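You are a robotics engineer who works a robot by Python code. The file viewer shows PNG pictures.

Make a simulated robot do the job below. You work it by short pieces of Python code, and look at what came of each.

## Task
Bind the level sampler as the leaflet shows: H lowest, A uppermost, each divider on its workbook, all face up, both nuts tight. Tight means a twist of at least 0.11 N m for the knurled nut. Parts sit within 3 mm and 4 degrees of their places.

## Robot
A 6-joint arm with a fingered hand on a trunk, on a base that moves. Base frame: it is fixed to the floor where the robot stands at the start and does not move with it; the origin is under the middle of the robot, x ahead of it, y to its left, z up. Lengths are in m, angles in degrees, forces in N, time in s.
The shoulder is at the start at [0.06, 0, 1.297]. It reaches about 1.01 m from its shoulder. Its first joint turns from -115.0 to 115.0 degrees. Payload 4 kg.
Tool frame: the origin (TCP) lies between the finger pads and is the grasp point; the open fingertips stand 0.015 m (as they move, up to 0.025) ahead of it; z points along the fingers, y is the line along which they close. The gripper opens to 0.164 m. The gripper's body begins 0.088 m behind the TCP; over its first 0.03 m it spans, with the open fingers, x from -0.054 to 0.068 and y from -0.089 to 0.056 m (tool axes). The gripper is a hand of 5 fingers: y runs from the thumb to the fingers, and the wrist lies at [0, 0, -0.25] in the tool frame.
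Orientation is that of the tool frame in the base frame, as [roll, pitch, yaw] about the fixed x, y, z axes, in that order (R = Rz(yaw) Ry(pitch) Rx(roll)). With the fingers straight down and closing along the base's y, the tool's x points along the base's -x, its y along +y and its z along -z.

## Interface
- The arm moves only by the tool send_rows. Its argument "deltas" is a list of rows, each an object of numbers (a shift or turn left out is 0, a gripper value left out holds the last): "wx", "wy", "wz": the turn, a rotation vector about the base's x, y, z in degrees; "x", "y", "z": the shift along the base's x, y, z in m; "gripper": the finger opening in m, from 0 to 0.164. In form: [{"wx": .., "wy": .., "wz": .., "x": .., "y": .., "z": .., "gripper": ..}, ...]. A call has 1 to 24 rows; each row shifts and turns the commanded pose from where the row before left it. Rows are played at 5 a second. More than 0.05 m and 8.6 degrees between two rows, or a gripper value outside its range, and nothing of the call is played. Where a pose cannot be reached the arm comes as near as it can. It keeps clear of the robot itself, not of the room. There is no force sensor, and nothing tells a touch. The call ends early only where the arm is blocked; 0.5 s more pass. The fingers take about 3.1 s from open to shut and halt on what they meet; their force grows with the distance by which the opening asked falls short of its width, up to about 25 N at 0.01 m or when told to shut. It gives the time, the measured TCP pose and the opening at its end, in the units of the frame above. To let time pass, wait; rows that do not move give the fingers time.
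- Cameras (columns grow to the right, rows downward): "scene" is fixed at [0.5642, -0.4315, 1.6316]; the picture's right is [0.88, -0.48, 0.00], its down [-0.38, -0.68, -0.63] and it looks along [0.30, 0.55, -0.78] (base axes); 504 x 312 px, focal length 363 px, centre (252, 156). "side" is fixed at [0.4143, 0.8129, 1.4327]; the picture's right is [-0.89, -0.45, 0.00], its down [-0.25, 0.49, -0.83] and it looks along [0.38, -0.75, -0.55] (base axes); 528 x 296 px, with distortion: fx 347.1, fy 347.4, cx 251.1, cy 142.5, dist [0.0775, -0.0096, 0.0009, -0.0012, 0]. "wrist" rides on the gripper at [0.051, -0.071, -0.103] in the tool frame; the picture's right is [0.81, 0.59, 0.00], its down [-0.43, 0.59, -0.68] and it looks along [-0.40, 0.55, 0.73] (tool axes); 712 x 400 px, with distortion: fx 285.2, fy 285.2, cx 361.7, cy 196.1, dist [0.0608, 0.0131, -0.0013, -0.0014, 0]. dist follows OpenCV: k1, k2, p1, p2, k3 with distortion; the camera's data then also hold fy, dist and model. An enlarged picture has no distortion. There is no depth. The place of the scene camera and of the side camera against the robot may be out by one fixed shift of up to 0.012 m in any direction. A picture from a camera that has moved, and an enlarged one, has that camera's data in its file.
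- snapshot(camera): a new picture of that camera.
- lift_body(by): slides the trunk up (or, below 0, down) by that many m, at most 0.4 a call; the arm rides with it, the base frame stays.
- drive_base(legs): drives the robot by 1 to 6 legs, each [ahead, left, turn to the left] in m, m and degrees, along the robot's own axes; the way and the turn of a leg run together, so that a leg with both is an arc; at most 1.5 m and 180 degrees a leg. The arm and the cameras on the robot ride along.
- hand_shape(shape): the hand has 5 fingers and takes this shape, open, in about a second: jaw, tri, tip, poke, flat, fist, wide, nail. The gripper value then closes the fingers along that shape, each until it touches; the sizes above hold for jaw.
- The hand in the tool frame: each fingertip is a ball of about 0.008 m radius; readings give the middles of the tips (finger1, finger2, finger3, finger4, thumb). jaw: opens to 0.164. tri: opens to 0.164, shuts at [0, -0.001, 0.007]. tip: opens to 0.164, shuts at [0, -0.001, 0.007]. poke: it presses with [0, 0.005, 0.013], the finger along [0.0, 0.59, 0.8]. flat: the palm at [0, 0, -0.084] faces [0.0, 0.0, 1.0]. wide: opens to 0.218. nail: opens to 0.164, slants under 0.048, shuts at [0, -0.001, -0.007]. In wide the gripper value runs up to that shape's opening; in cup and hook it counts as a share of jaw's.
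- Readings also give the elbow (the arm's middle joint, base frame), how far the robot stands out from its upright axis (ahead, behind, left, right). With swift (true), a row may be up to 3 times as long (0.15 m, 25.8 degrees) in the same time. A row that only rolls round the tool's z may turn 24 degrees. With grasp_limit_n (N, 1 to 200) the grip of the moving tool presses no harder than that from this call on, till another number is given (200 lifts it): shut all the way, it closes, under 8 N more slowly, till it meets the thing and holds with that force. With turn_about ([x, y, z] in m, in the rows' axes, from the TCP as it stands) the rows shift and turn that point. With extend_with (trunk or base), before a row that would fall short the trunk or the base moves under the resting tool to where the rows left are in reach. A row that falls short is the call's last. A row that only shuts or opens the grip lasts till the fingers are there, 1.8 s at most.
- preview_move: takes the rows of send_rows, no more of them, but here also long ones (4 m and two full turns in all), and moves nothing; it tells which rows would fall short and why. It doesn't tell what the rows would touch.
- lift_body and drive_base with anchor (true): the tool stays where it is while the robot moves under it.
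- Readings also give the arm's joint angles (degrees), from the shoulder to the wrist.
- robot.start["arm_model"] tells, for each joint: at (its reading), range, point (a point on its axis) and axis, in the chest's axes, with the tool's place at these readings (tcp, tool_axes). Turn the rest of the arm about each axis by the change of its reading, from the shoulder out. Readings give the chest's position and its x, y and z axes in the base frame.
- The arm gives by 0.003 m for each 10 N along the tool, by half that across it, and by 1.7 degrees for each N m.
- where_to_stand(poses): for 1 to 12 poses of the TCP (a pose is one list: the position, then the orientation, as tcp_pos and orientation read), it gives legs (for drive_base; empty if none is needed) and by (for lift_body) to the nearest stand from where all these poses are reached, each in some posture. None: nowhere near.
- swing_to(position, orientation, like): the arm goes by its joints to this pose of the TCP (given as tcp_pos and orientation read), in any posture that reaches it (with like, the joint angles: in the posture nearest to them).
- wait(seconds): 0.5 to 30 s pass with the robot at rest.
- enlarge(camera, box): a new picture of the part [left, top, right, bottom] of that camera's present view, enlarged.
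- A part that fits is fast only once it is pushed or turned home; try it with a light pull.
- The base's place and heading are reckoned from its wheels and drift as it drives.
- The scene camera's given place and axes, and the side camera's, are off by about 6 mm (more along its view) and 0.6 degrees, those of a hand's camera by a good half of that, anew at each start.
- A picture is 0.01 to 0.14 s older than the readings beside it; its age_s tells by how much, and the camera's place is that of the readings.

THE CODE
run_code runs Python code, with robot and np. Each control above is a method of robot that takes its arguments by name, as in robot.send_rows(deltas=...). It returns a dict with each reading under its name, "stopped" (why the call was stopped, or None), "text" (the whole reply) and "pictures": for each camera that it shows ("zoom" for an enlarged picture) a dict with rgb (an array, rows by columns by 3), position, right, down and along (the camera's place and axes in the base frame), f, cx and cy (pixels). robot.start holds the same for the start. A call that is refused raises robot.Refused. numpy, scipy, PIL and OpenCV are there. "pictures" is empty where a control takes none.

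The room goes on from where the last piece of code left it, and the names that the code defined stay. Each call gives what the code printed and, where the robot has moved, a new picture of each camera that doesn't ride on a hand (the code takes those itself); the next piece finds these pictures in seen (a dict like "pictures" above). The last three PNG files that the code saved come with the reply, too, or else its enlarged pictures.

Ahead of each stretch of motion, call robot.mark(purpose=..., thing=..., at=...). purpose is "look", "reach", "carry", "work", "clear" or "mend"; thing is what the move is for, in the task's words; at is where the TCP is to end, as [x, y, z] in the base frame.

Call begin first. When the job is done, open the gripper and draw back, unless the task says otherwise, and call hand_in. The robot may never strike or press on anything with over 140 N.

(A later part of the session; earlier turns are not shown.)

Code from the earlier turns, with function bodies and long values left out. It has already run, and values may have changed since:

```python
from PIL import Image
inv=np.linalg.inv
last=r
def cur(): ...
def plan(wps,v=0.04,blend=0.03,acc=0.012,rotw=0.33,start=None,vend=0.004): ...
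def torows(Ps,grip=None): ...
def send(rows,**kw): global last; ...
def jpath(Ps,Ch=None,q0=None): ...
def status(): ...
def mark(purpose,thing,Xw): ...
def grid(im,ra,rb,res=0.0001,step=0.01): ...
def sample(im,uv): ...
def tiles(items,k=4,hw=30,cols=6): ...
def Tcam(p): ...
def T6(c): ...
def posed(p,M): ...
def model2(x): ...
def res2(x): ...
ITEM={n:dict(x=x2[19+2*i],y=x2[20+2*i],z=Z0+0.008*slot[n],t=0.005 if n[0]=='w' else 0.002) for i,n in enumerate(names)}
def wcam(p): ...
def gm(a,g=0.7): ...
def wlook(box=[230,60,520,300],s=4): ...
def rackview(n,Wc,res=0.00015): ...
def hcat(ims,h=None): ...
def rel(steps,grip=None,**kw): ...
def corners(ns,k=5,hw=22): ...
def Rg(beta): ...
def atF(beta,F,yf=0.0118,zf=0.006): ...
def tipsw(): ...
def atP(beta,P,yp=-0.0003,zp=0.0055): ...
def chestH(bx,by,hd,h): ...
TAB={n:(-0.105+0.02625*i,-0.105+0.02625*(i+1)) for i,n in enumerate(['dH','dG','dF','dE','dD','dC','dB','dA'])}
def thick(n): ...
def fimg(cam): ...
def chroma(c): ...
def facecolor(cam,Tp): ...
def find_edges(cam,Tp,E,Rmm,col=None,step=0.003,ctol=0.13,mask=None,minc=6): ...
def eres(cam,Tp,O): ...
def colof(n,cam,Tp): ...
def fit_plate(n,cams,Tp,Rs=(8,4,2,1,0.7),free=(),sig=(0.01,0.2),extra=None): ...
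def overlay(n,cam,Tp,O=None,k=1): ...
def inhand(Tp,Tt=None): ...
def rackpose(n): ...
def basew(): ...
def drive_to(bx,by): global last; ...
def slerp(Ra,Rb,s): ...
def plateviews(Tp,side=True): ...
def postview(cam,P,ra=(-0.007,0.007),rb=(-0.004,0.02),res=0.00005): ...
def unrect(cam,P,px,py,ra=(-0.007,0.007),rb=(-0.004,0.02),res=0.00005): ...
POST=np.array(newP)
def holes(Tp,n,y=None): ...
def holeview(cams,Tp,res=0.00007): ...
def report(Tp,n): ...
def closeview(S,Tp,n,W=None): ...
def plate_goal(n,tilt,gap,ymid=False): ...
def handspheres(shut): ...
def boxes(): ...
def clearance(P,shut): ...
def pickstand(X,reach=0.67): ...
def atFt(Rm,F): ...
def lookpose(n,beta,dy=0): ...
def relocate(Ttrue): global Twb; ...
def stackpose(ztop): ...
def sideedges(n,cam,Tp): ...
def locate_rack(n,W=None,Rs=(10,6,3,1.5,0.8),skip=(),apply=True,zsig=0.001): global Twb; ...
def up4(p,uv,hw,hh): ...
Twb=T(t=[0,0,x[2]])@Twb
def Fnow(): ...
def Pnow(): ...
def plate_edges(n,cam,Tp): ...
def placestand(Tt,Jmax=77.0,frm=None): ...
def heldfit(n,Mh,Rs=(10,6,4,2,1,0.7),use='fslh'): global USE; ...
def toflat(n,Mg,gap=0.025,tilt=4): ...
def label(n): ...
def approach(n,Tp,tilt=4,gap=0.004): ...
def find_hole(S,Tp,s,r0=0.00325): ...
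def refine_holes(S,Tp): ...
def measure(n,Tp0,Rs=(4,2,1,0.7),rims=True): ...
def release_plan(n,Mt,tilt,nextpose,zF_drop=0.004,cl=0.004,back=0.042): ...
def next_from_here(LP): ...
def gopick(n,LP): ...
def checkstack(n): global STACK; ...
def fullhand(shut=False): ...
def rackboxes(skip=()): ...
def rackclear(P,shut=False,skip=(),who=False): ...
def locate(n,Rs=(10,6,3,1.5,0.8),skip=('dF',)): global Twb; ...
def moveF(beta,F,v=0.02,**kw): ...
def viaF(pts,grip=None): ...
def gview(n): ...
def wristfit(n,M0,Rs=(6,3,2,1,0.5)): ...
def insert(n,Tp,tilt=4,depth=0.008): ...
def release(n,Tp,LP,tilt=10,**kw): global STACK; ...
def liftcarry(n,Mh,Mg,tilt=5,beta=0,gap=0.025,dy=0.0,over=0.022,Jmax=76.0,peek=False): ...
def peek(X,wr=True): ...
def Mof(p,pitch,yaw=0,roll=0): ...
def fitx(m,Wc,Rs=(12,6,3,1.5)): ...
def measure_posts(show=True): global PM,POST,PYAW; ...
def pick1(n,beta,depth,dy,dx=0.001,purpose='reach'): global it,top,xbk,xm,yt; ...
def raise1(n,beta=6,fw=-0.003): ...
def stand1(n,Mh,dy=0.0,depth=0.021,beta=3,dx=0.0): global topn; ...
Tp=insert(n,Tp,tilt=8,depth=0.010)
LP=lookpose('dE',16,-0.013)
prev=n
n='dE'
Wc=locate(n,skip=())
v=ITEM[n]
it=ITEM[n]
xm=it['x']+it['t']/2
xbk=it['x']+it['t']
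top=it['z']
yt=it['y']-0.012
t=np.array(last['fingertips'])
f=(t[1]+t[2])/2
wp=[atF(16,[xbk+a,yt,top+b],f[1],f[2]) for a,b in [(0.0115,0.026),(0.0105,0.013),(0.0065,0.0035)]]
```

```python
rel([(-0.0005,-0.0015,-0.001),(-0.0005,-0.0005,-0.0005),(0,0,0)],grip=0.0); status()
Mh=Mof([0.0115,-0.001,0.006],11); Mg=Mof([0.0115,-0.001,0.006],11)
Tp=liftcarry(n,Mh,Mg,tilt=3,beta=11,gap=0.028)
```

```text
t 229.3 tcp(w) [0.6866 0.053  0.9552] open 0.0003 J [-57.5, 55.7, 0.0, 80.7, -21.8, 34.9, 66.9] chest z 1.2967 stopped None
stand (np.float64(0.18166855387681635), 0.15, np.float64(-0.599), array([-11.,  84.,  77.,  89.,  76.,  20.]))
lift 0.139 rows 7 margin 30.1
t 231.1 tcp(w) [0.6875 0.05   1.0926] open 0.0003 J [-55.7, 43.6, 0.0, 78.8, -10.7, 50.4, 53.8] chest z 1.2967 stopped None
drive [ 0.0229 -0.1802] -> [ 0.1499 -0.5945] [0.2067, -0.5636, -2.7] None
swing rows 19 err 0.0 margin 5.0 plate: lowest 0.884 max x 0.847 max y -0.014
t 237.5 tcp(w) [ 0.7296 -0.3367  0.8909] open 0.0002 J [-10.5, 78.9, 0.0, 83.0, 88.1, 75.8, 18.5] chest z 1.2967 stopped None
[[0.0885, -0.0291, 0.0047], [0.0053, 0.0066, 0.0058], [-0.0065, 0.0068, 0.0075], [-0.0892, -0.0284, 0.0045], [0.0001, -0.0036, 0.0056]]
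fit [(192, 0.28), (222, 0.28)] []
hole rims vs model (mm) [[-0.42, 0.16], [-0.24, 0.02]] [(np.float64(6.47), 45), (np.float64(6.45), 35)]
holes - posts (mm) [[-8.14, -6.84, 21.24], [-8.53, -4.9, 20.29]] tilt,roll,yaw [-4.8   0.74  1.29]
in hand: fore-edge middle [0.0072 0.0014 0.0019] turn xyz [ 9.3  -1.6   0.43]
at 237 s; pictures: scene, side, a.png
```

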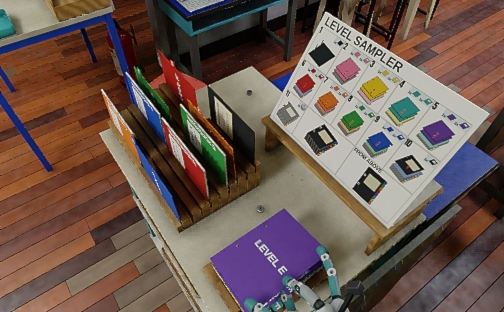

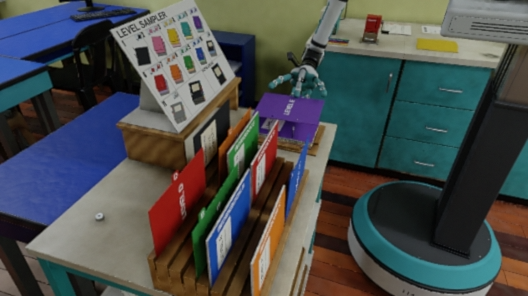

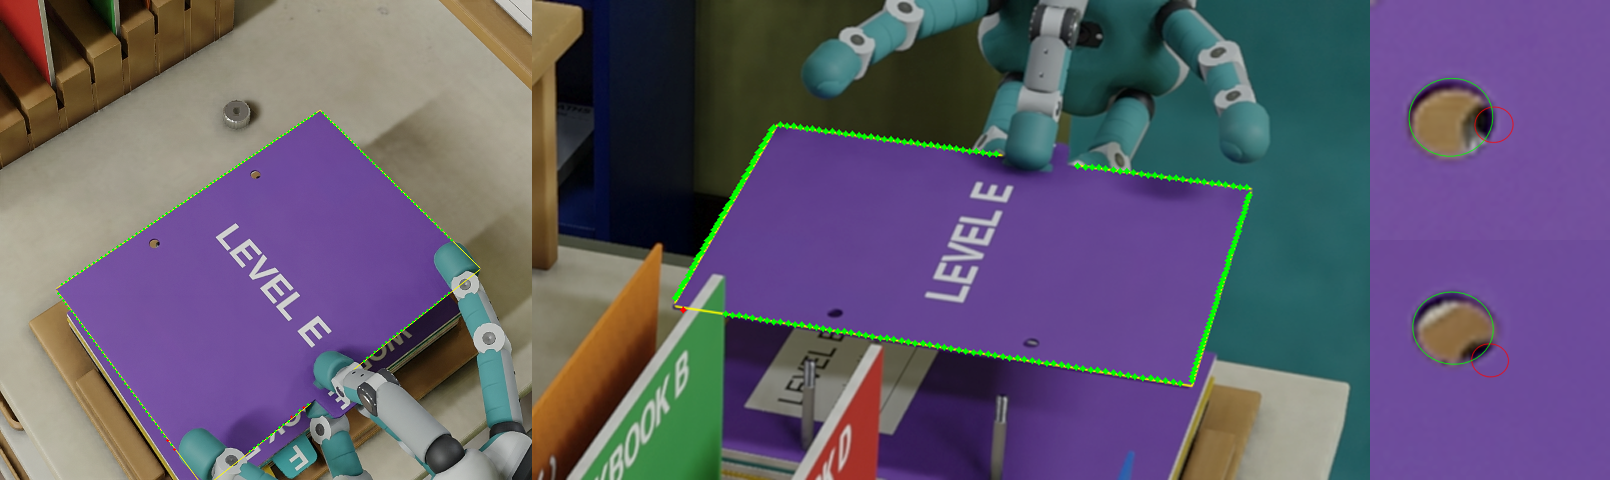

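```python
def thread(n,Tp,tilt,depth=0.008,gap=0.004):
    Tp=approach(n,Tp,tilt=tilt,gap=gap); e=holes(Tp,n)-POST
    if np.abs(e[:,:2]).max()<0.0022 and e[:,2].min()>0.0008:
        Image.open('a.png').save('b.png'); Tp=insert(n,Tp,tilt=tilt,depth=depth)
    else: print('NOT INSERTED')
    return Tp
Tp=thread(n,Tp,4)
```

```text
rows 3 margin 5.1 clear 0.0288
t 238.7 tcp(w) [ 0.734  -0.3309  0.8736] open 0.0 J [-11.1, 82.3, 0.0, 80.1, 90.6, 76.0, 17.4] chest z 1.2967 stopped None
fit [(195, 0.35), (212, 0.29)] []
hole rims vs model (mm) [[-0.45, 0.12], [-0.26, -0.05]] [(np.float64(6.5), 43), (np.float64(6.43), 40)]
holes - posts (mm) [[-0.07, 0.81, 2.8], [-0.43, 0.25, 2.75]] tilt,roll,yaw [-4.66  0.17 -0.53]
clear 0.0186
t 240.8 tcp(w) [ 0.7348 -0.331   0.8622] open 0.0004 J [-11.0, 84.7, 0.0, 77.3, 90.2, 76.8, 17.3] chest z 1.2967 stopped None
fit [(194, 0.35), (201, 0.37)] []
hole rims vs model (mm) [[2.29, 0.88], [2.03, -0.11]] [(np.float64(7.81), 22), (np.float64(7.69), 18)]
holes - posts (mm) [[1.85, 0.27, -7.57], [1.48, -0.27, -6.34]] tilt,roll,yaw [-4.05 -0.75 -0.54]
at 241 s; pictures: scene, side, b.png, a.png
```

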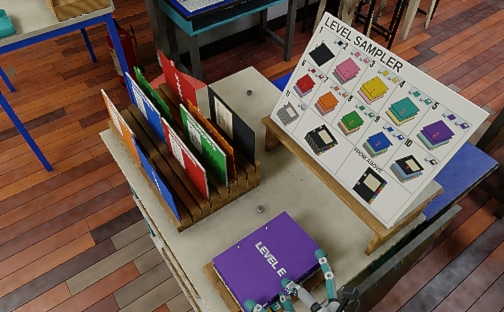

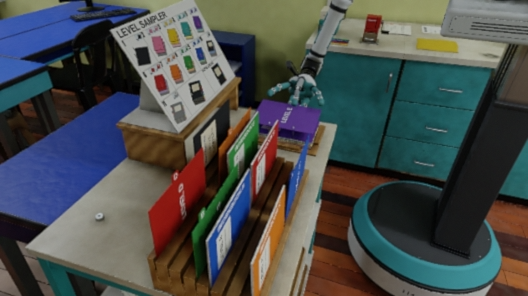

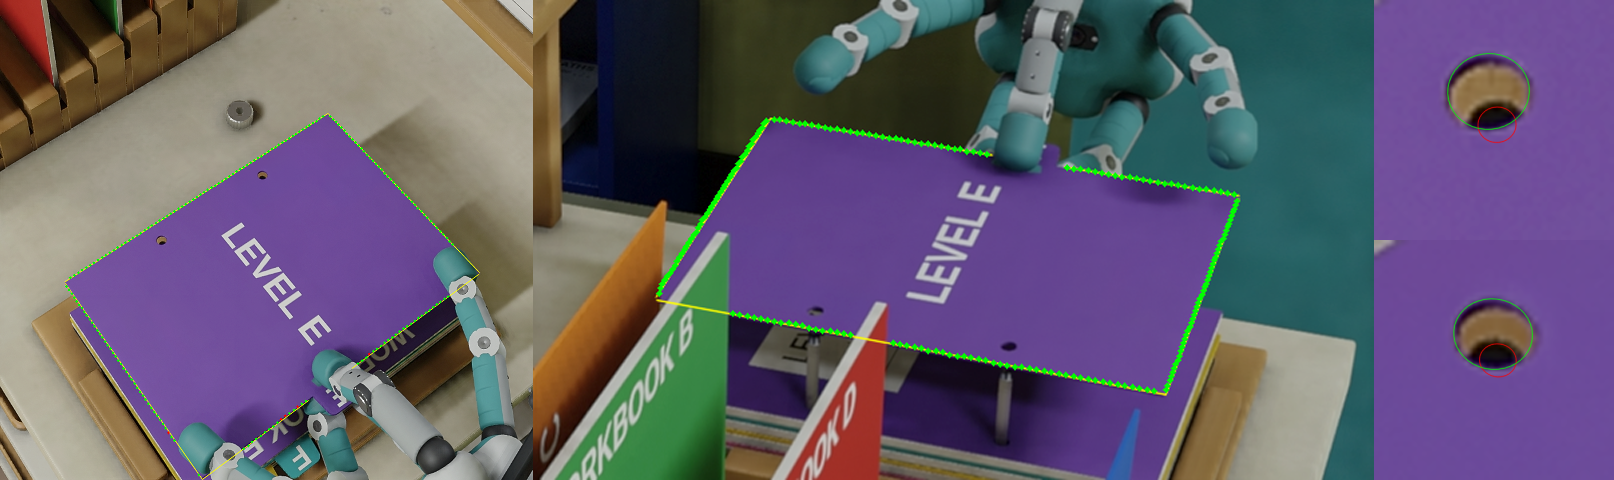

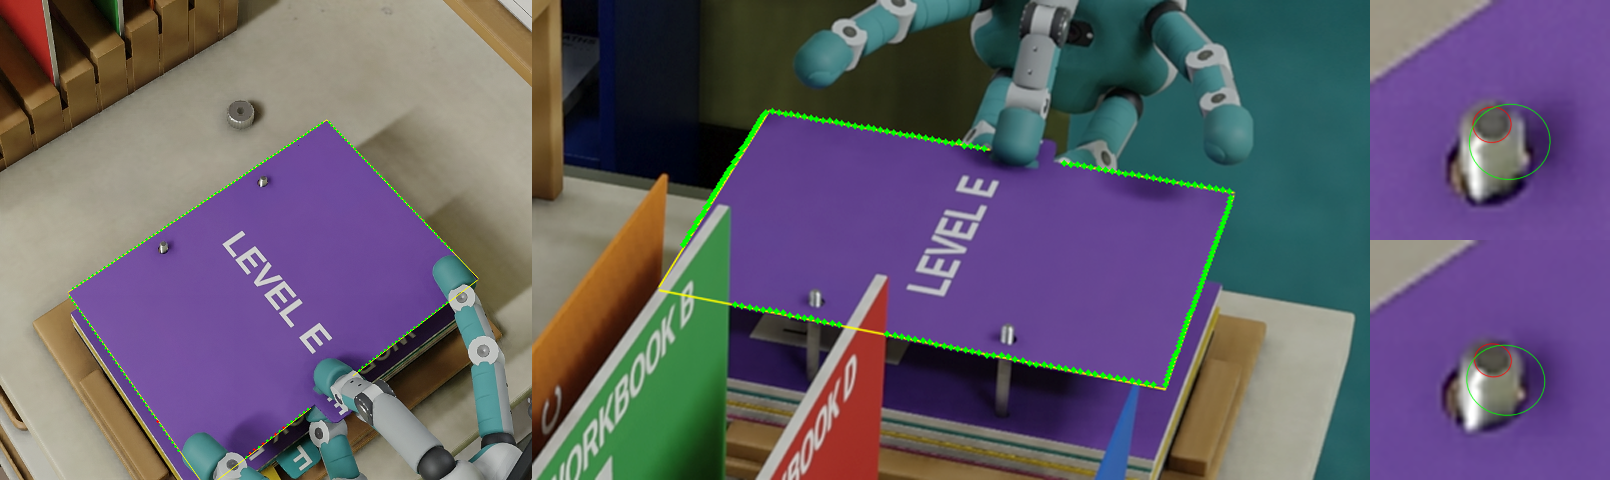

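```python
def insert(n,Tp,tilt=4,depth=0.008):
    Mt=inv(cur())@Tp; g=(holes(Tp,n)-POST)[:,2].min()
    wp=[plate_goal(n,tilt,min(0.002,g-0.0003),True)@inv(Mt),plate_goal(n,tilt,-depth,True)@inv(Mt)]; print('clear',round(clearance(wp[-1],True),4))
    assert clearance(wp[-1],True)>0.001
    mark('carry',label(n),wp[-1][:3,3]); Ps=plan(wp,v=[0.0012,0.003],blend=0.0003,vend=0.001,acc=0.003); send(torows(Ps)); status()
    return measure(n,cur()@Mt,Rs=(6,4,2,1,0.7),rims=False)[0]
Tp=measure(n,Tp,Rs=(6,4,2,1,0.7),rims=False)[0]
LP=lookpose('wD',4,-0.002); release(n,Tp,LP)
prev=n; n='wD'; gopick(n,LP); checkstack(prev); Wc=locate(n,skip=()); fitx(n,Wc,Rs=(4,2,1.5))
v=ITEM[n]; print(rackclear(atP(4,[v['x']+v['t']/2,v['y']-0.002,v['z']-0.02]),False,(n,),who=True))
```

```text
fit [(194, 0.3), (201, 0.44)] []
holes - posts (mm) [[-0.23, -0.55, -7.67], [-0.6, -0.12, -6.51]] tilt,roll,yaw [-4.09 -0.73  0.15]
release: hole gap, tilt [-0.0368 10.    ] tcp [ 0.7346 -0.3286  0.8466] drop 0.012 rows 5 19 clear [0.004  0.0047 0.0095 0.02   0.0295 0.0443 0.0609] joints [0.   4.33 7.38]
min J4 73.0 rack clear 0.059 on the drive 0.04
t 243.3 tcp(w) [ 0.7338 -0.3282  0.8468] open 0.0155 J [-12.0, 83.2, 0.0, 79.1, 89.5, 70.8, 18.4] chest z 1.2967 stopped None
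planned [ 0.7346 -0.3286  0.8466]
t 247.5 tcp(w) [ 0.7129 -0.1611  1.0131] open 0.0153 J [-50.1, 53.6, 0.0, 73.1, -3.3, 50.3, 44.2] chest z 1.2966 stopped None
drive [-0.0307  0.2216] -> [ 0.1529 -0.3721] [0.1881, -0.3419, -2.3] None
t 249.6 tcp(w) [0.7147 0.0624 1.0132] open 0.0153 J [-50.0, 53.5, 0.0, 73.2, -3.1, 50.3, 44.1] chest z 1.2961 stopped None
tip 0.52 [-0.05 -0.45  0.  ]; tip 0.83 [ 0.25 -0.5   0.  ]; [ 0.7419 -0.194   0.8554] -0.13 0.0804
fit [(199, 0.39), (119, 0.22)] []
top of dE at 0.815 expected 0.8146
holes - posts (mm) [[0.23, 0.01, -42.2], [-0.19, -0.02, -42.01]] tilt,roll,yaw [-0.17 -0.03 -0.16]
hand is really at (mm) [ 1.1  4.4 -2.1] turn [ 0.07 -0.03  0.11] {'dA': (43, np.float64(-0.7)), 'wD': (54, np.float64(0.6)), 'wB': (63, np.float64(-0.0)), 'dC': (1, np.float64(0.0)), 'wC': (0, np.float64(0.0)), 'wA': (0, np.float64(0.0)), 'dB': (9, np.float64(0.1))}
wD x 0.7144 -> 0.715 54 of 55
(np.float64(0.0072), array([0.774, 0.17 , 0.974]), array([-0.027,  0.037, -0.036,  0.014]))
at 250 s; pictures: scene, side, b.png, c.png, a.png
```

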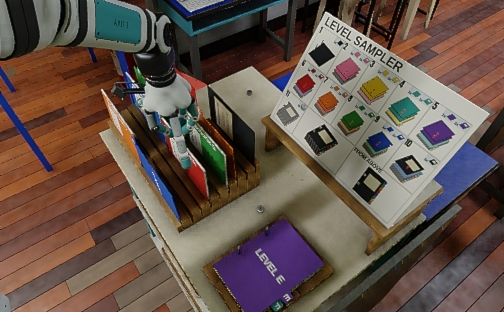

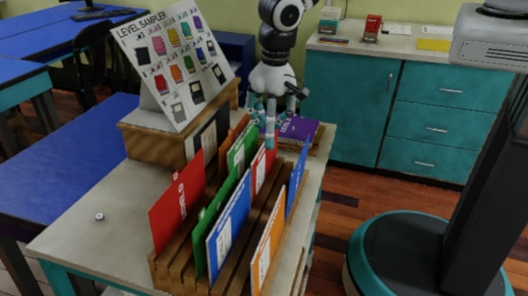

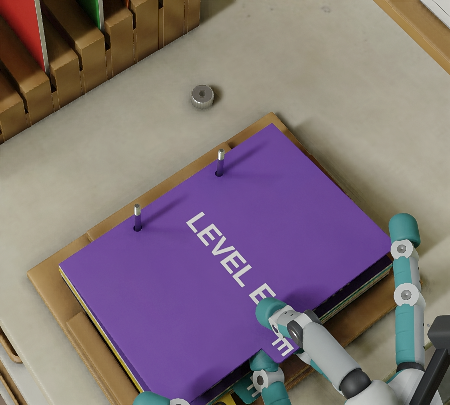

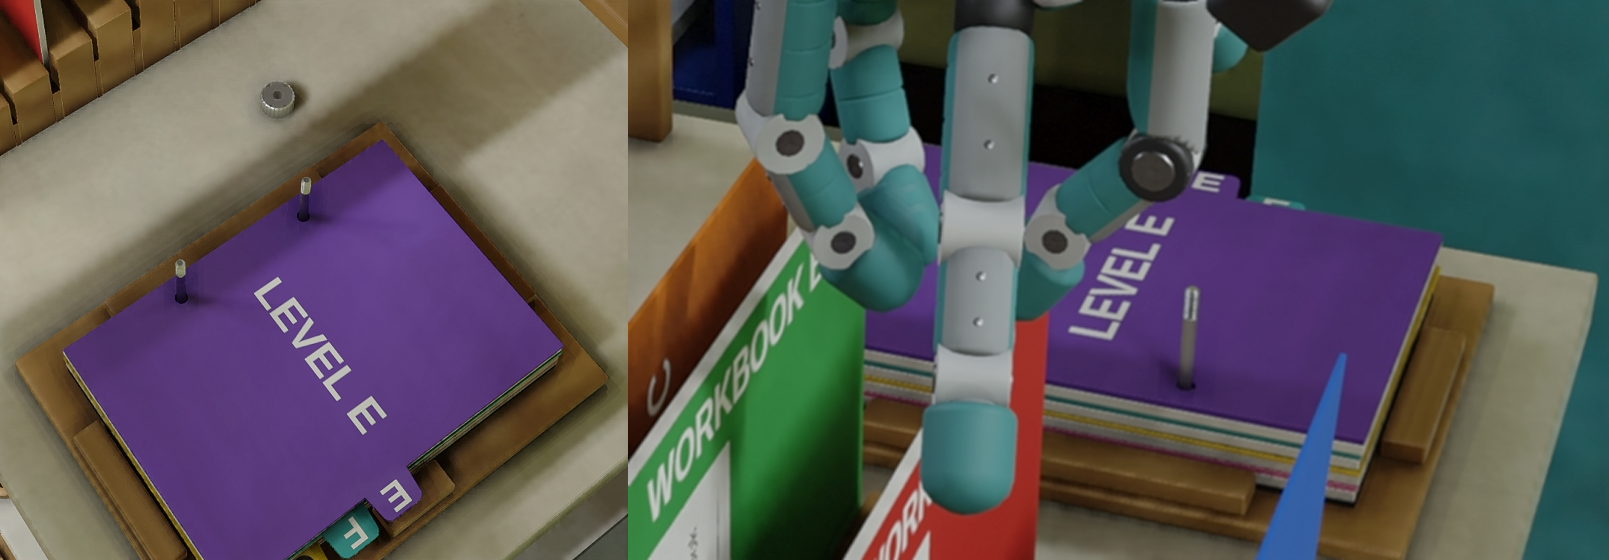

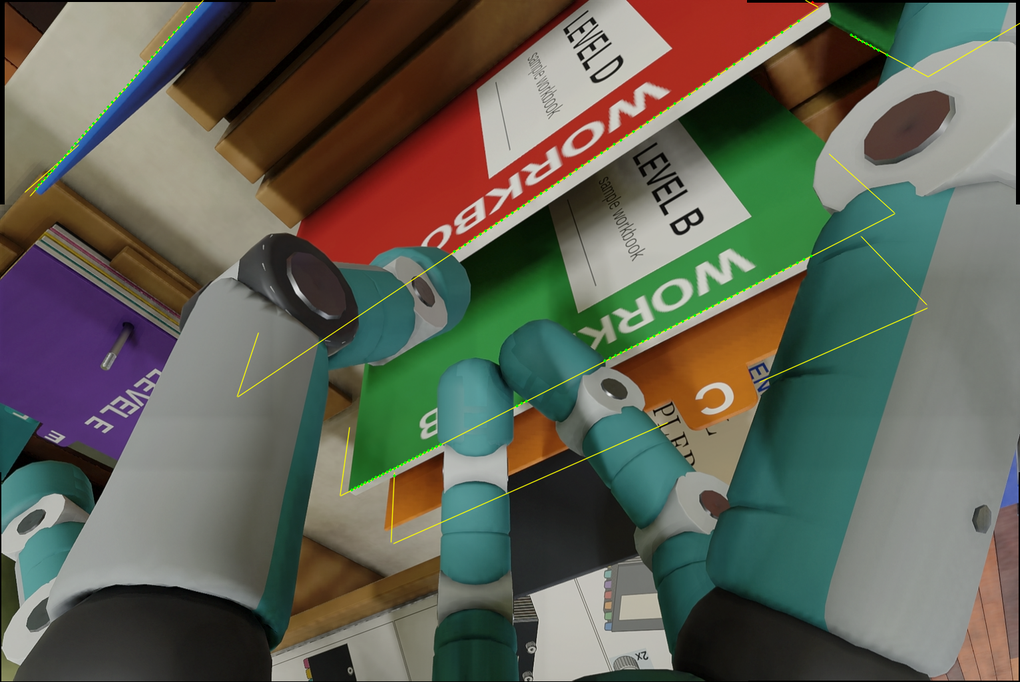

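```python
STACK=0.8148; fitx('dC',Wc,Rs=(25,15,8,3,1.5))
def pick1(n,beta,depth,dy,dx=0.0,grip=None):
    global it,xm,xbk,top,yt
    it=ITEM[n]; xm=it['x']+it['t']/2; xbk=it['x']+it['t']; top=it['z']; yt=it['y']+dy
    G=atP(beta,[xm+dx,yt,top-depth]); mark('reach',label(n),G[:3,3])
    send(torows(plan([atP(beta,[xm+dx,yt,top+0.020]),G],v=[0.02,0.012],blend=0.008,vend=0.003),grip)); status(); print(tipsw()-[xm,yt,top])
    peek([xm,yt,top])
pick1(n,4,0.019,-0.002,grip=0.020)
```

```text
dC x 0.8021 -> 0.7923 34 of 35
t 251.1 tcp(w) [0.7182 0.0644 0.9443] open 0.0208 J [-49.9, 60.3, 0.0, 71.4, -4.1, 45.4, 44.8] chest z 1.295 stopped None
[[-0.0364  0.1149 -0.0059]
 [ 0.0165  0.0126 -0.0189]
 [ 0.0173 -0.0089 -0.0201]
 [-0.0374 -0.1108 -0.005 ]
 [-0.0163  0.0012 -0.0218]]
at 251 s; pictures: scene, side, a.png
```

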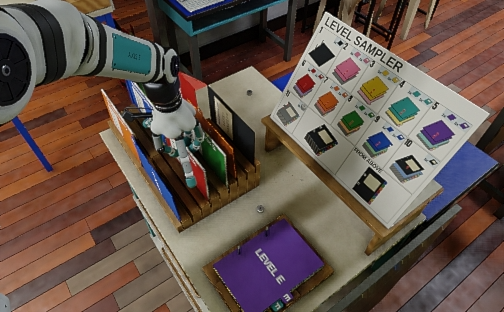

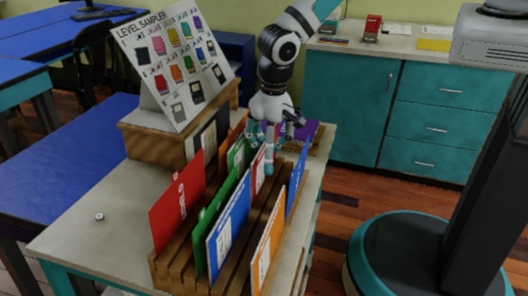

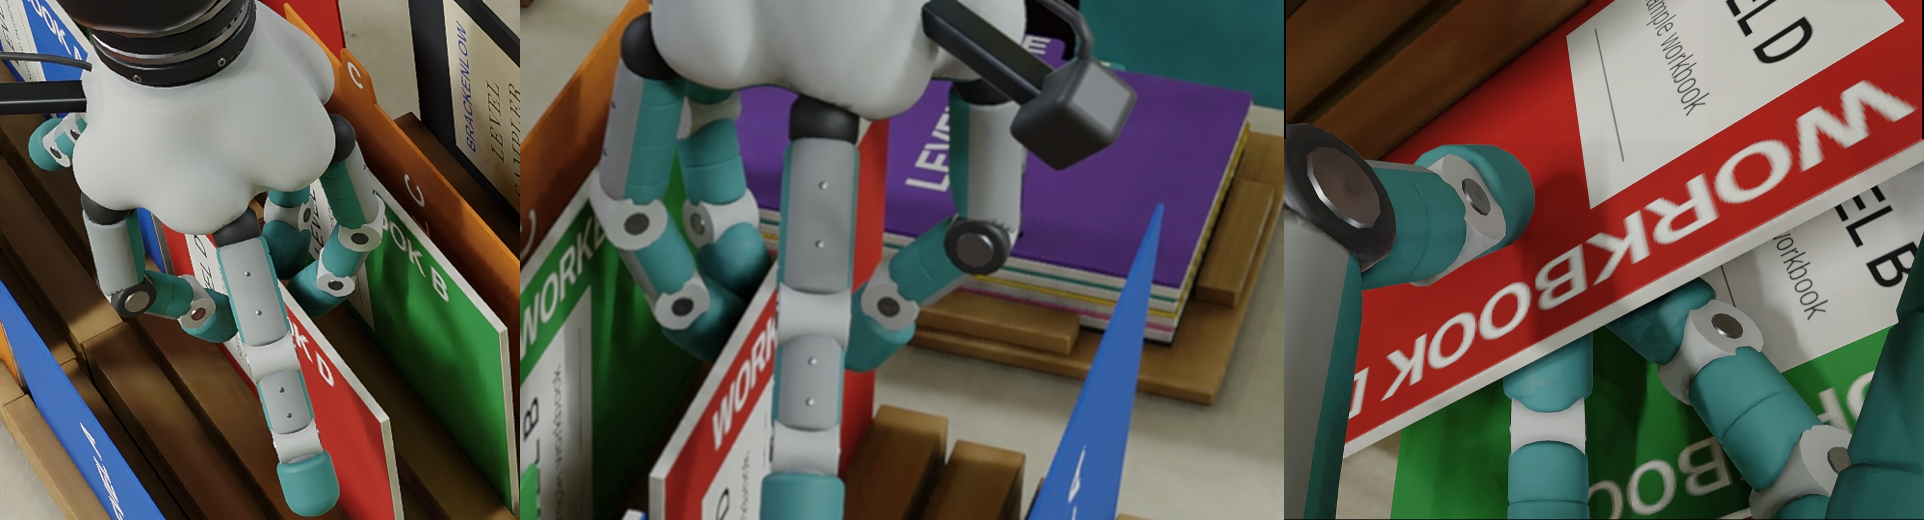

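```python
rel([(0,-0.001,0),(0,-0.0005,0),(0,0,0),(0,0,0)],grip=0.0); status()
Mh=Mof([0.002,-0.002,-0.015],4); Mg=Mof([0.002,-0.003,-0.014],-4)
Tp=liftcarry(n,Mh,Mg,tilt=7,beta=4)
```

```text
t 252.4 tcp(w) [0.7192 0.0639 0.944 ] open 0.0002 J [-49.9, 60.2, 0.0, 71.6, -4.1, 45.3, 44.8] chest z 1.295 stopped None
stand (np.float64(4.390687461955781), 0.11, np.float64(-0.7549999999999997), array([-27., 101.,  44., 104.,  76.,  34.]))
lift 0.17 rows 8 margin 21.2
t 254.5 tcp(w) [0.7183 0.0619 1.1157] open 0.0002 J [-49.5, 44.3, 0.0, 73.4, -2.7, 58.9, 43.0] chest z 1.295 stopped None
drive [ 0.0076 -0.3889] -> [ 0.1103 -0.7554] [0.1804, -0.7311, -2.3] None
swing rows 19 err 0.0 margin 3.9 plate: lowest 0.883 max x 0.847 max y -0.168
t 261.8 tcp(w) [ 0.7382 -0.3131  0.8982] open 0.0002 J [-27.0, 93.2, 0.0, 54.6, 105.0, 77.0, 31.0] chest z 1.2961 stopped None
[[0.1003, -0.0318, -0.0007], [0.0055, 0.0049, 0.0073], [-0.0061, 0.0046, 0.009], [-0.0893, -0.0293, 0.0053], [-0.0002, -0.0088, 0.0074]]
fit [(200, 0.06), (222, 0.19)] []
hole rims vs model (mm) [[-0.4, 0.0], [-0.15, -0.03]] [(np.float64(6.47), 46), (np.float64(6.45), 46)]
holes - posts (mm) [[4.47, 1.74, 35.1], [3.57, -5.25, 30.13]] tilt,roll,yaw [-5.64  3.93 -4.96]
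in hand: fore-edge middle [-0.0031 -0.0065 -0.0176] turn xyz [-2.35  4.61  4.05]
at 262 s; pictures: scene, side, a.png
```

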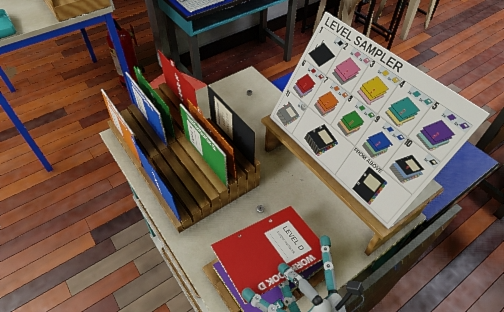

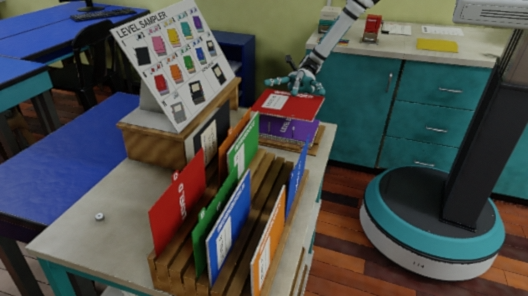

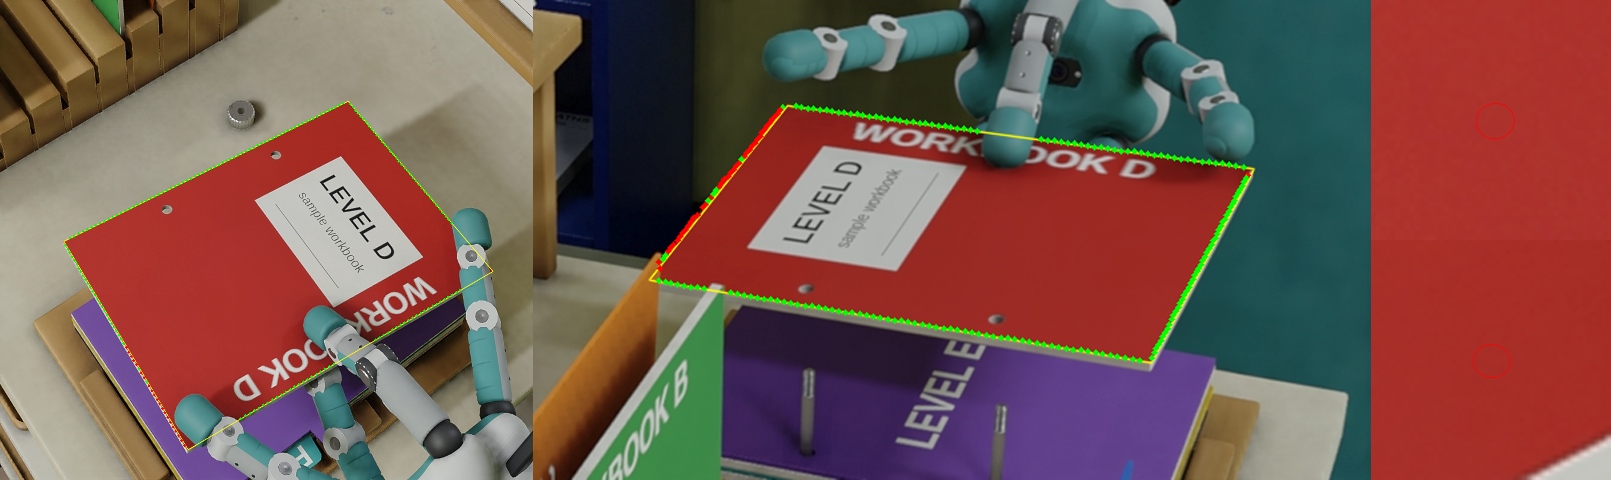

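```python
for tl in (7,8,9):
    G=plate_goal(n,tl,-0.01)@inv(inv(cur())@Tp); print(tl,jpath(plan([G]))[0][-1].round(1),clearance(G,True).round(4))
Tp=thread(n,Tp,8.5,depth=0.010,gap=0.006)
```

```text
7 [-26.7 107.2  30.5  97.5  76.9  38.4] 0.0063
8 [-26.7 105.2  33.4  97.1  76.2  37.7] 0.0087
9 [-26.8 103.5  35.9  96.6  75.5  37.2] 0.0112
rows 4 margin 4.2 clear 0.0244
t 263.1 tcp(w) [ 0.7448 -0.3146  0.8763] open 0.0002 J [-26.4, 99.8, 0.0, 41.3, 97.1, 76.3, 35.2] chest z 1.2961 stopped None
fit [(198, 0.15), (212, 0.26)] []
hole rims vs model (mm) [[-0.49, 0.07], [-0.18, 0.06]] [(np.float64(6.48), 48), (np.float64(6.41), 48)]
holes - posts (mm) [[0.08, -0.59, 4.55], [-0.33, -0.04, 4.82]] tilt,roll,yaw [-8.64 -0.1   0.25]
clear 0.0114
t 265.0 tcp(w) [ 0.7451 -0.3134  0.8618] open 0.0002 J [-26.5, 103.4, 0.0, 36.6, 97.3, 76.1, 36.5] chest z 1.2961 stopped None
fit [(197, 0.14), (208, 0.4)] []
holes - posts (mm) [[-0.08, -0.46, -9.64], [-0.49, 0.06, -9.47]] tilt,roll,yaw [-8.48 -0.03  0.24]
at 265 s; pictures: scene, side, b.png, a.png
```

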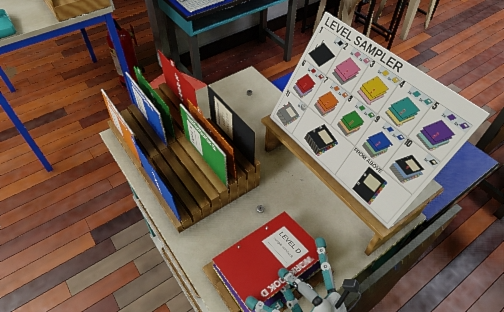

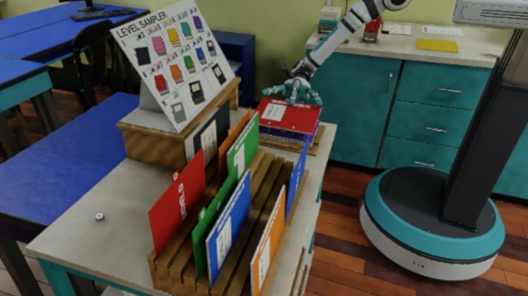

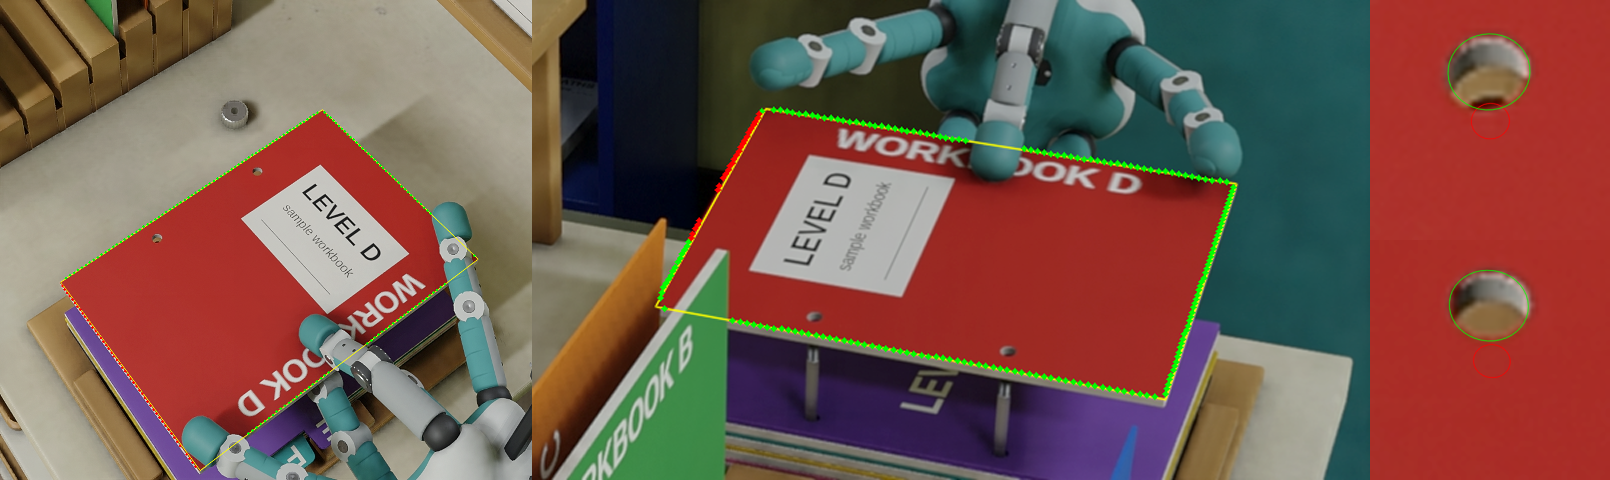

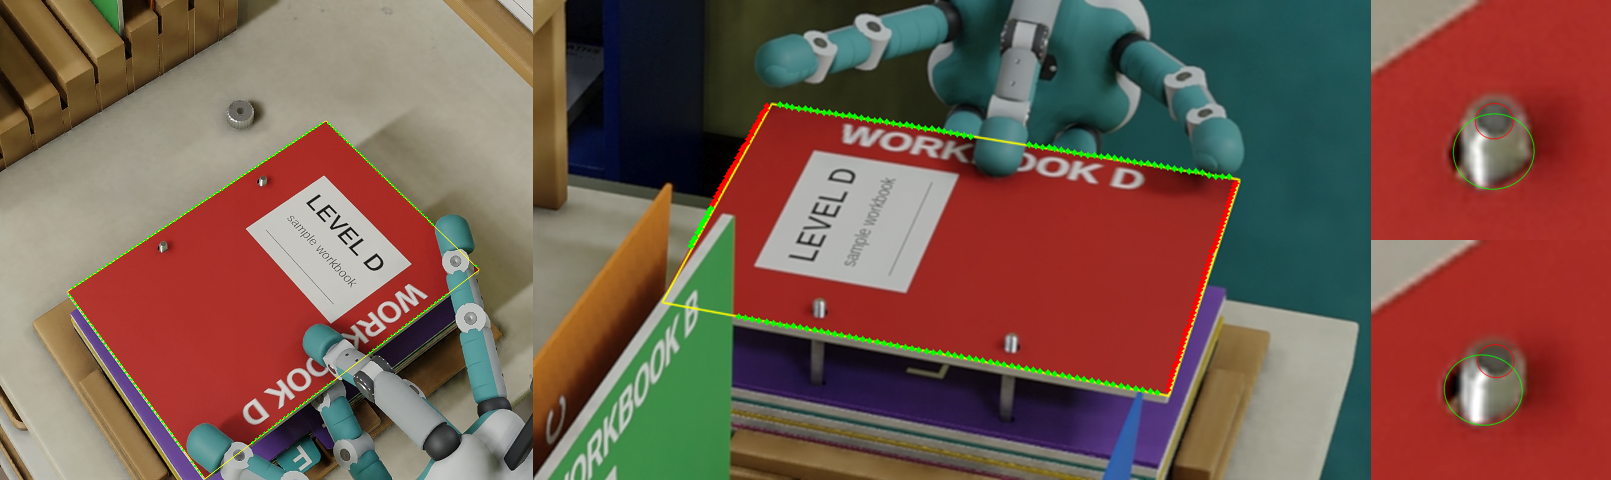

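```python
TABZ={'dH':0.7956,'dG':0.8020,'dF':0.8082,'dE':0.8148}
def boxes():
    B=[((0.721,-0.348,0),(0.761,-0.333,0.7955)),((0.616,-0.350,0),(0.867,-0.162,0.786)),((0.58,-0.383,0),(1.17,0.41,0.780)),((0.75,-0.43,0),(1.26,-0.405,0.772)),((0.6368,-0.330,0),(0.8468,-0.1815,STACK))]
    for m,z in TABZ.items(): B.append(((0.7419+TAB[m][0],-0.3425,0),(0.7419+TAB[m][1],-0.33,z)))
    return B
LP=lookpose('dD',8,0.012); LP[2,3]+=0.008; release(n,Tp,LP)
prev=n; n='dD'; gopick(n,LP); checkstack(prev); Wc=locate(n,skip=()); fitx(n,Wc,Rs=(8,4,2,1.5))
v=ITEM[n]; print(rackclear(atP(8,[v['x']+v['t']/2,v['y']+0.012,v['z']+0.001]),False,(n,),who=True))
```

```text
release: hole gap, tilt [-0.0145 10.    ] tcp [ 0.7446 -0.3131  0.8601] drop 0.009 rows 2 22 clear [0.0042 0.005  0.0054 0.0048 0.0037 0.0041 0.0123] joints [0.   5.06 7.05]
min J4 35.0 rack clear 0.08 on the drive 0.034
t 267.1 tcp(w) [ 0.7438 -0.3133  0.8607] open 0.0153 J [-26.7, 101.6, 0.0, 39.5, 97.0, 74.7, 35.4] chest z 1.2961 stopped None
planned [ 0.7446 -0.3131  0.8601]
t 272.0 tcp(w) [ 0.7408 -0.4134  1.0519] open 0.0142 J [-40.6, 47.3, 0.0, 78.3, -5.5, 47.8, 36.1] chest z 1.297 stopped None
drive [-0.0158  0.7208] -> [ 0.1917 -0.046 ] [0.1942, -0.0171, -1.8] None
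t 276.7 tcp(w) [0.8148 0.3011 1.0517] open 0.0142 J [-40.6, 47.3, 0.0, 78.3, -5.5, 47.8, 36.2] chest z 1.2965 stopped None
tip 0.58 [ 0.  -0.7  0. ]; tip 0.67 [ 0.15 -0.7   0.  ]; [ 0.7419 -0.1942  0.8554] -0.1 0.0803
fit [(216, 0.32), (193, 0.17)] []
top of wD at 0.8198 expected 0.8189
holes - posts (mm) [[0.47, -0.34, -39.33], [0.2, -0.19, -39.4]] tilt,roll,yaw [0.22 0.16 0.01]
hand is really at (mm) [-3.1  1.4  4.4] turn [-0.    0.01 -0.05] {'wB': (54, np.float64(-0.6)), 'dC': (60, np.float64(0.0)), 'cov': (3, np.float64(0.0)), 'dB': (57, np.float64(1.7)), 'dD': (55, np.float64(-1.1))}
dD x 0.825 -> 0.8239 55 of 55
(np.float64(0.0175), array([0.794, 0.17 , 0.982]), array([-0.112, -0.036, -0.009,  0.011]))
at 277 s; pictures: scene, side, b.png, c.png, a.png
```

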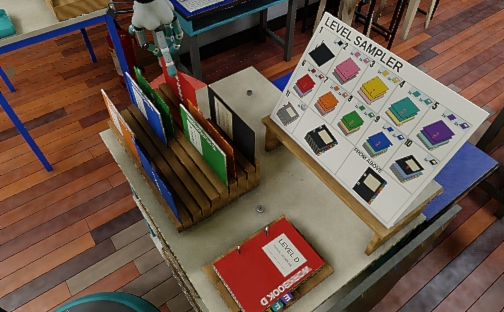

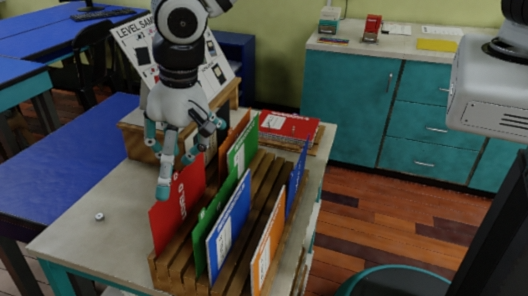

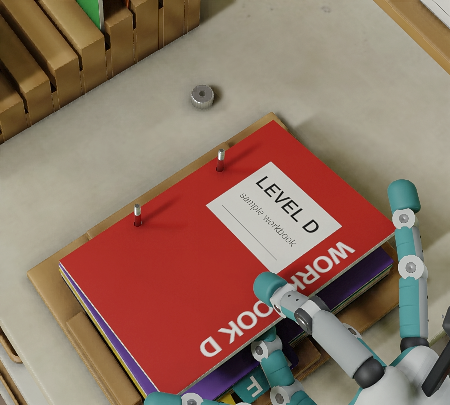

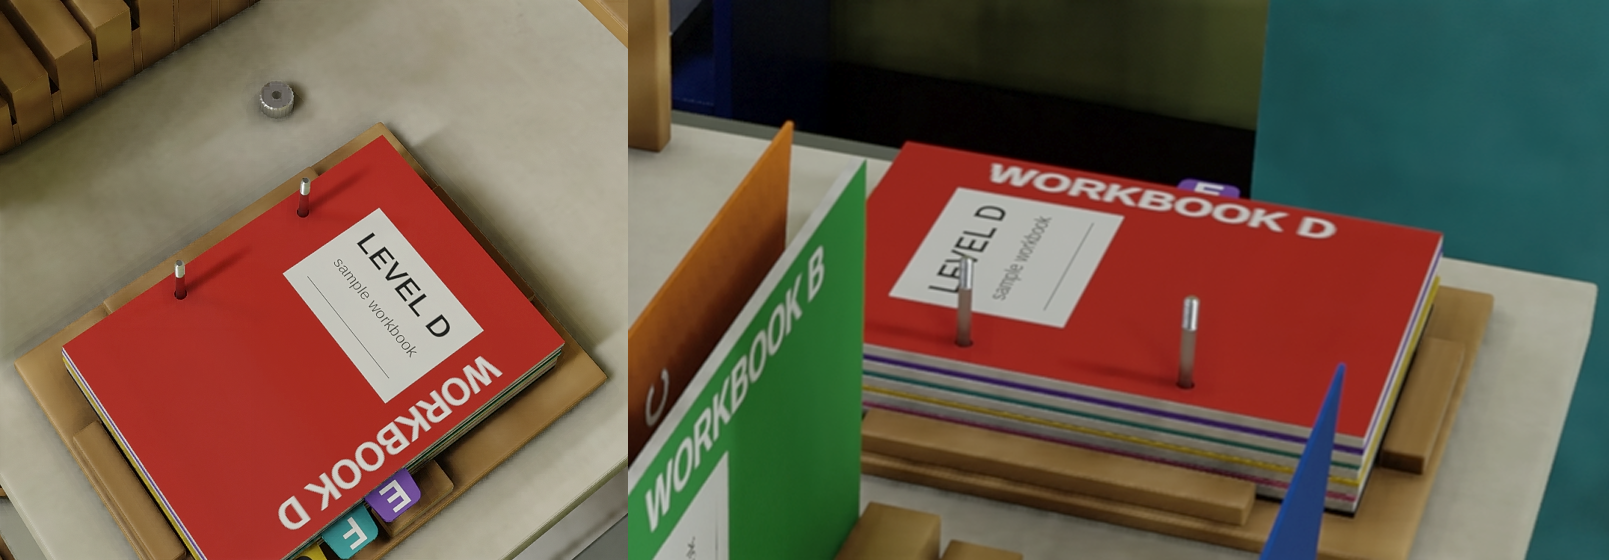

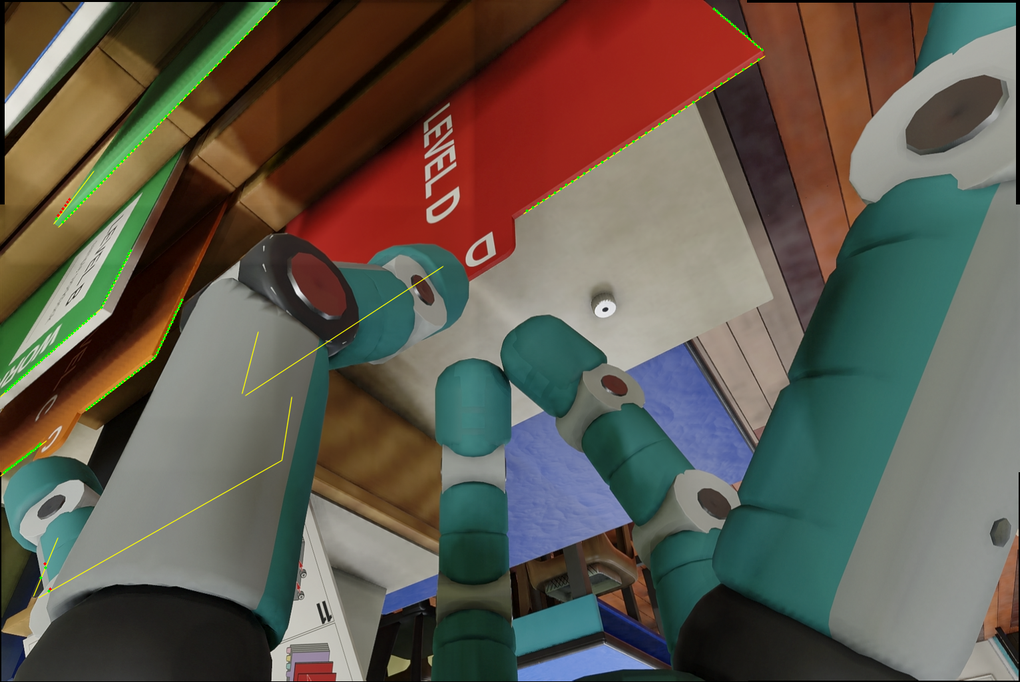

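```python
STACK=0.8196; print(Twb[:3,3])
pick1(n,8,-0.001,0.012,grip=0.021)
```

```text
[-0.0034 -0.0084  0.0023]
t 278.1 tcp(w) [0.8264 0.3031 0.9968] open 0.0188 J [-40.2, 54.7, 0.0, 74.4, -6.5, 44.4, 37.2] chest z 1.296 stopped None
[[-0.0355  0.1129  0.0123]
 [ 0.0175  0.0114  0.001 ]
 [ 0.0169 -0.0107  0.0019]
 [-0.0359 -0.111   0.0112]
 [-0.0158  0.0004 -0.003 ]]
at 278 s; pictures: scene, side, a.png
```

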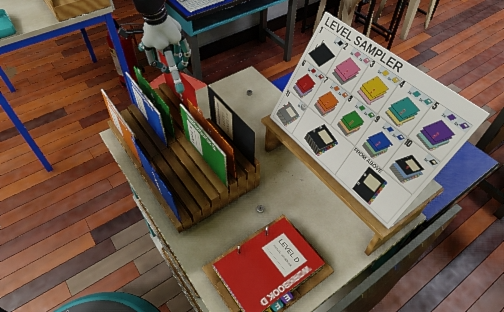

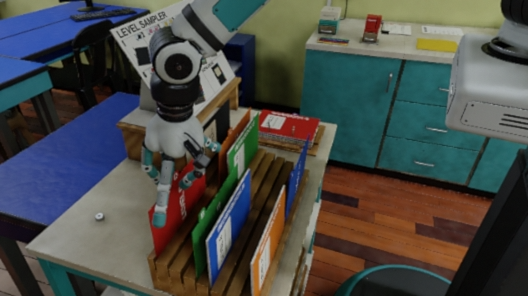

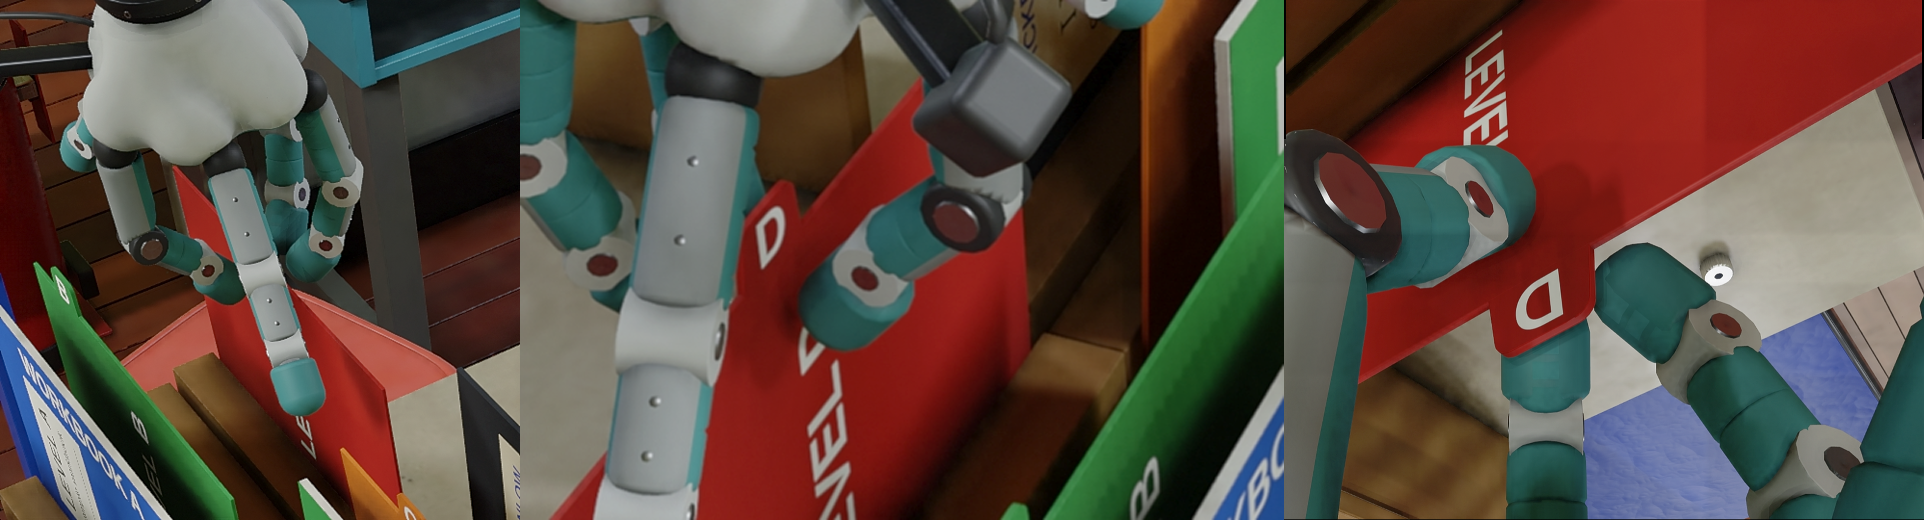

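```python
rel([(0,0,-0.001),(0,0,-0.0005),(0,0,0),(0,0,0)],grip=0.0); status()
Mh=Mof([-0.012,-0.001,0.004],10); Mg=Mof([-0.012,-0.001,0.004],10)
Tp=liftcarry(n,Mh,Mg,tilt=3,beta=10,gap=0.028)
```

```text
t 279.3 tcp(w) [0.8244 0.3042 0.9955] open 0.0 J [-40.2, 54.8, 0.0, 74.5, -6.5, 44.2, 37.3] chest z 1.2959 stopped None
stand (np.float64(0.5744941217286319), 0.19, np.float64(-0.6184999999999999), array([-13.,  84.,  80.,  92.,  76.,  17.]))
lift 0.097 rows 6 margin 31.1
t 280.9 tcp(w) [0.8227 0.3027 1.0925] open 0.0 J [-40.5, 44.7, 0.0, 77.4, -6.9, 49.7, 37.3] chest z 1.296 stopped None
drive [ 0.0746 -0.5696] -> [ 0.1851 -0.6161] [0.2458, -0.5869, -2.0] None
swing rows 19 err 0.0 margin 4.8 plate: lowest 0.884 max x 0.851 max y -0.153
t 288.8 tcp(w) [ 0.7543 -0.335   0.891 ] open 0.0 J [-12.5, 79.4, 0.0, 83.5, 90.9, 76.0, 17.4] chest z 1.2968 stopped None
[[0.09, -0.029, 0.0044], [0.0051, 0.0064, 0.0073], [-0.006, 0.0075, 0.0079], [-0.0892, -0.0285, 0.0045], [-0.0003, -0.0048, 0.0046]]
fit [(210, 0.33), (213, 0.61)] []
hole rims vs model (mm) [[-0.37, 0.2], [-0.19, -0.0]] [(np.float64(6.46), 41), (np.float64(6.54), 38)]
holes - posts (mm) [[-4.35, -7.51, 20.98], [-4.62, -6.54, 22.26]] tilt,roll,yaw [-3.41 -0.82  0.57]
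in hand: fore-edge middle [-0.0157  0.0046 -0.0009] turn xyz [ 9.79 -0.46 -0.88]
at 289 s; pictures: scene, side, a.png
```

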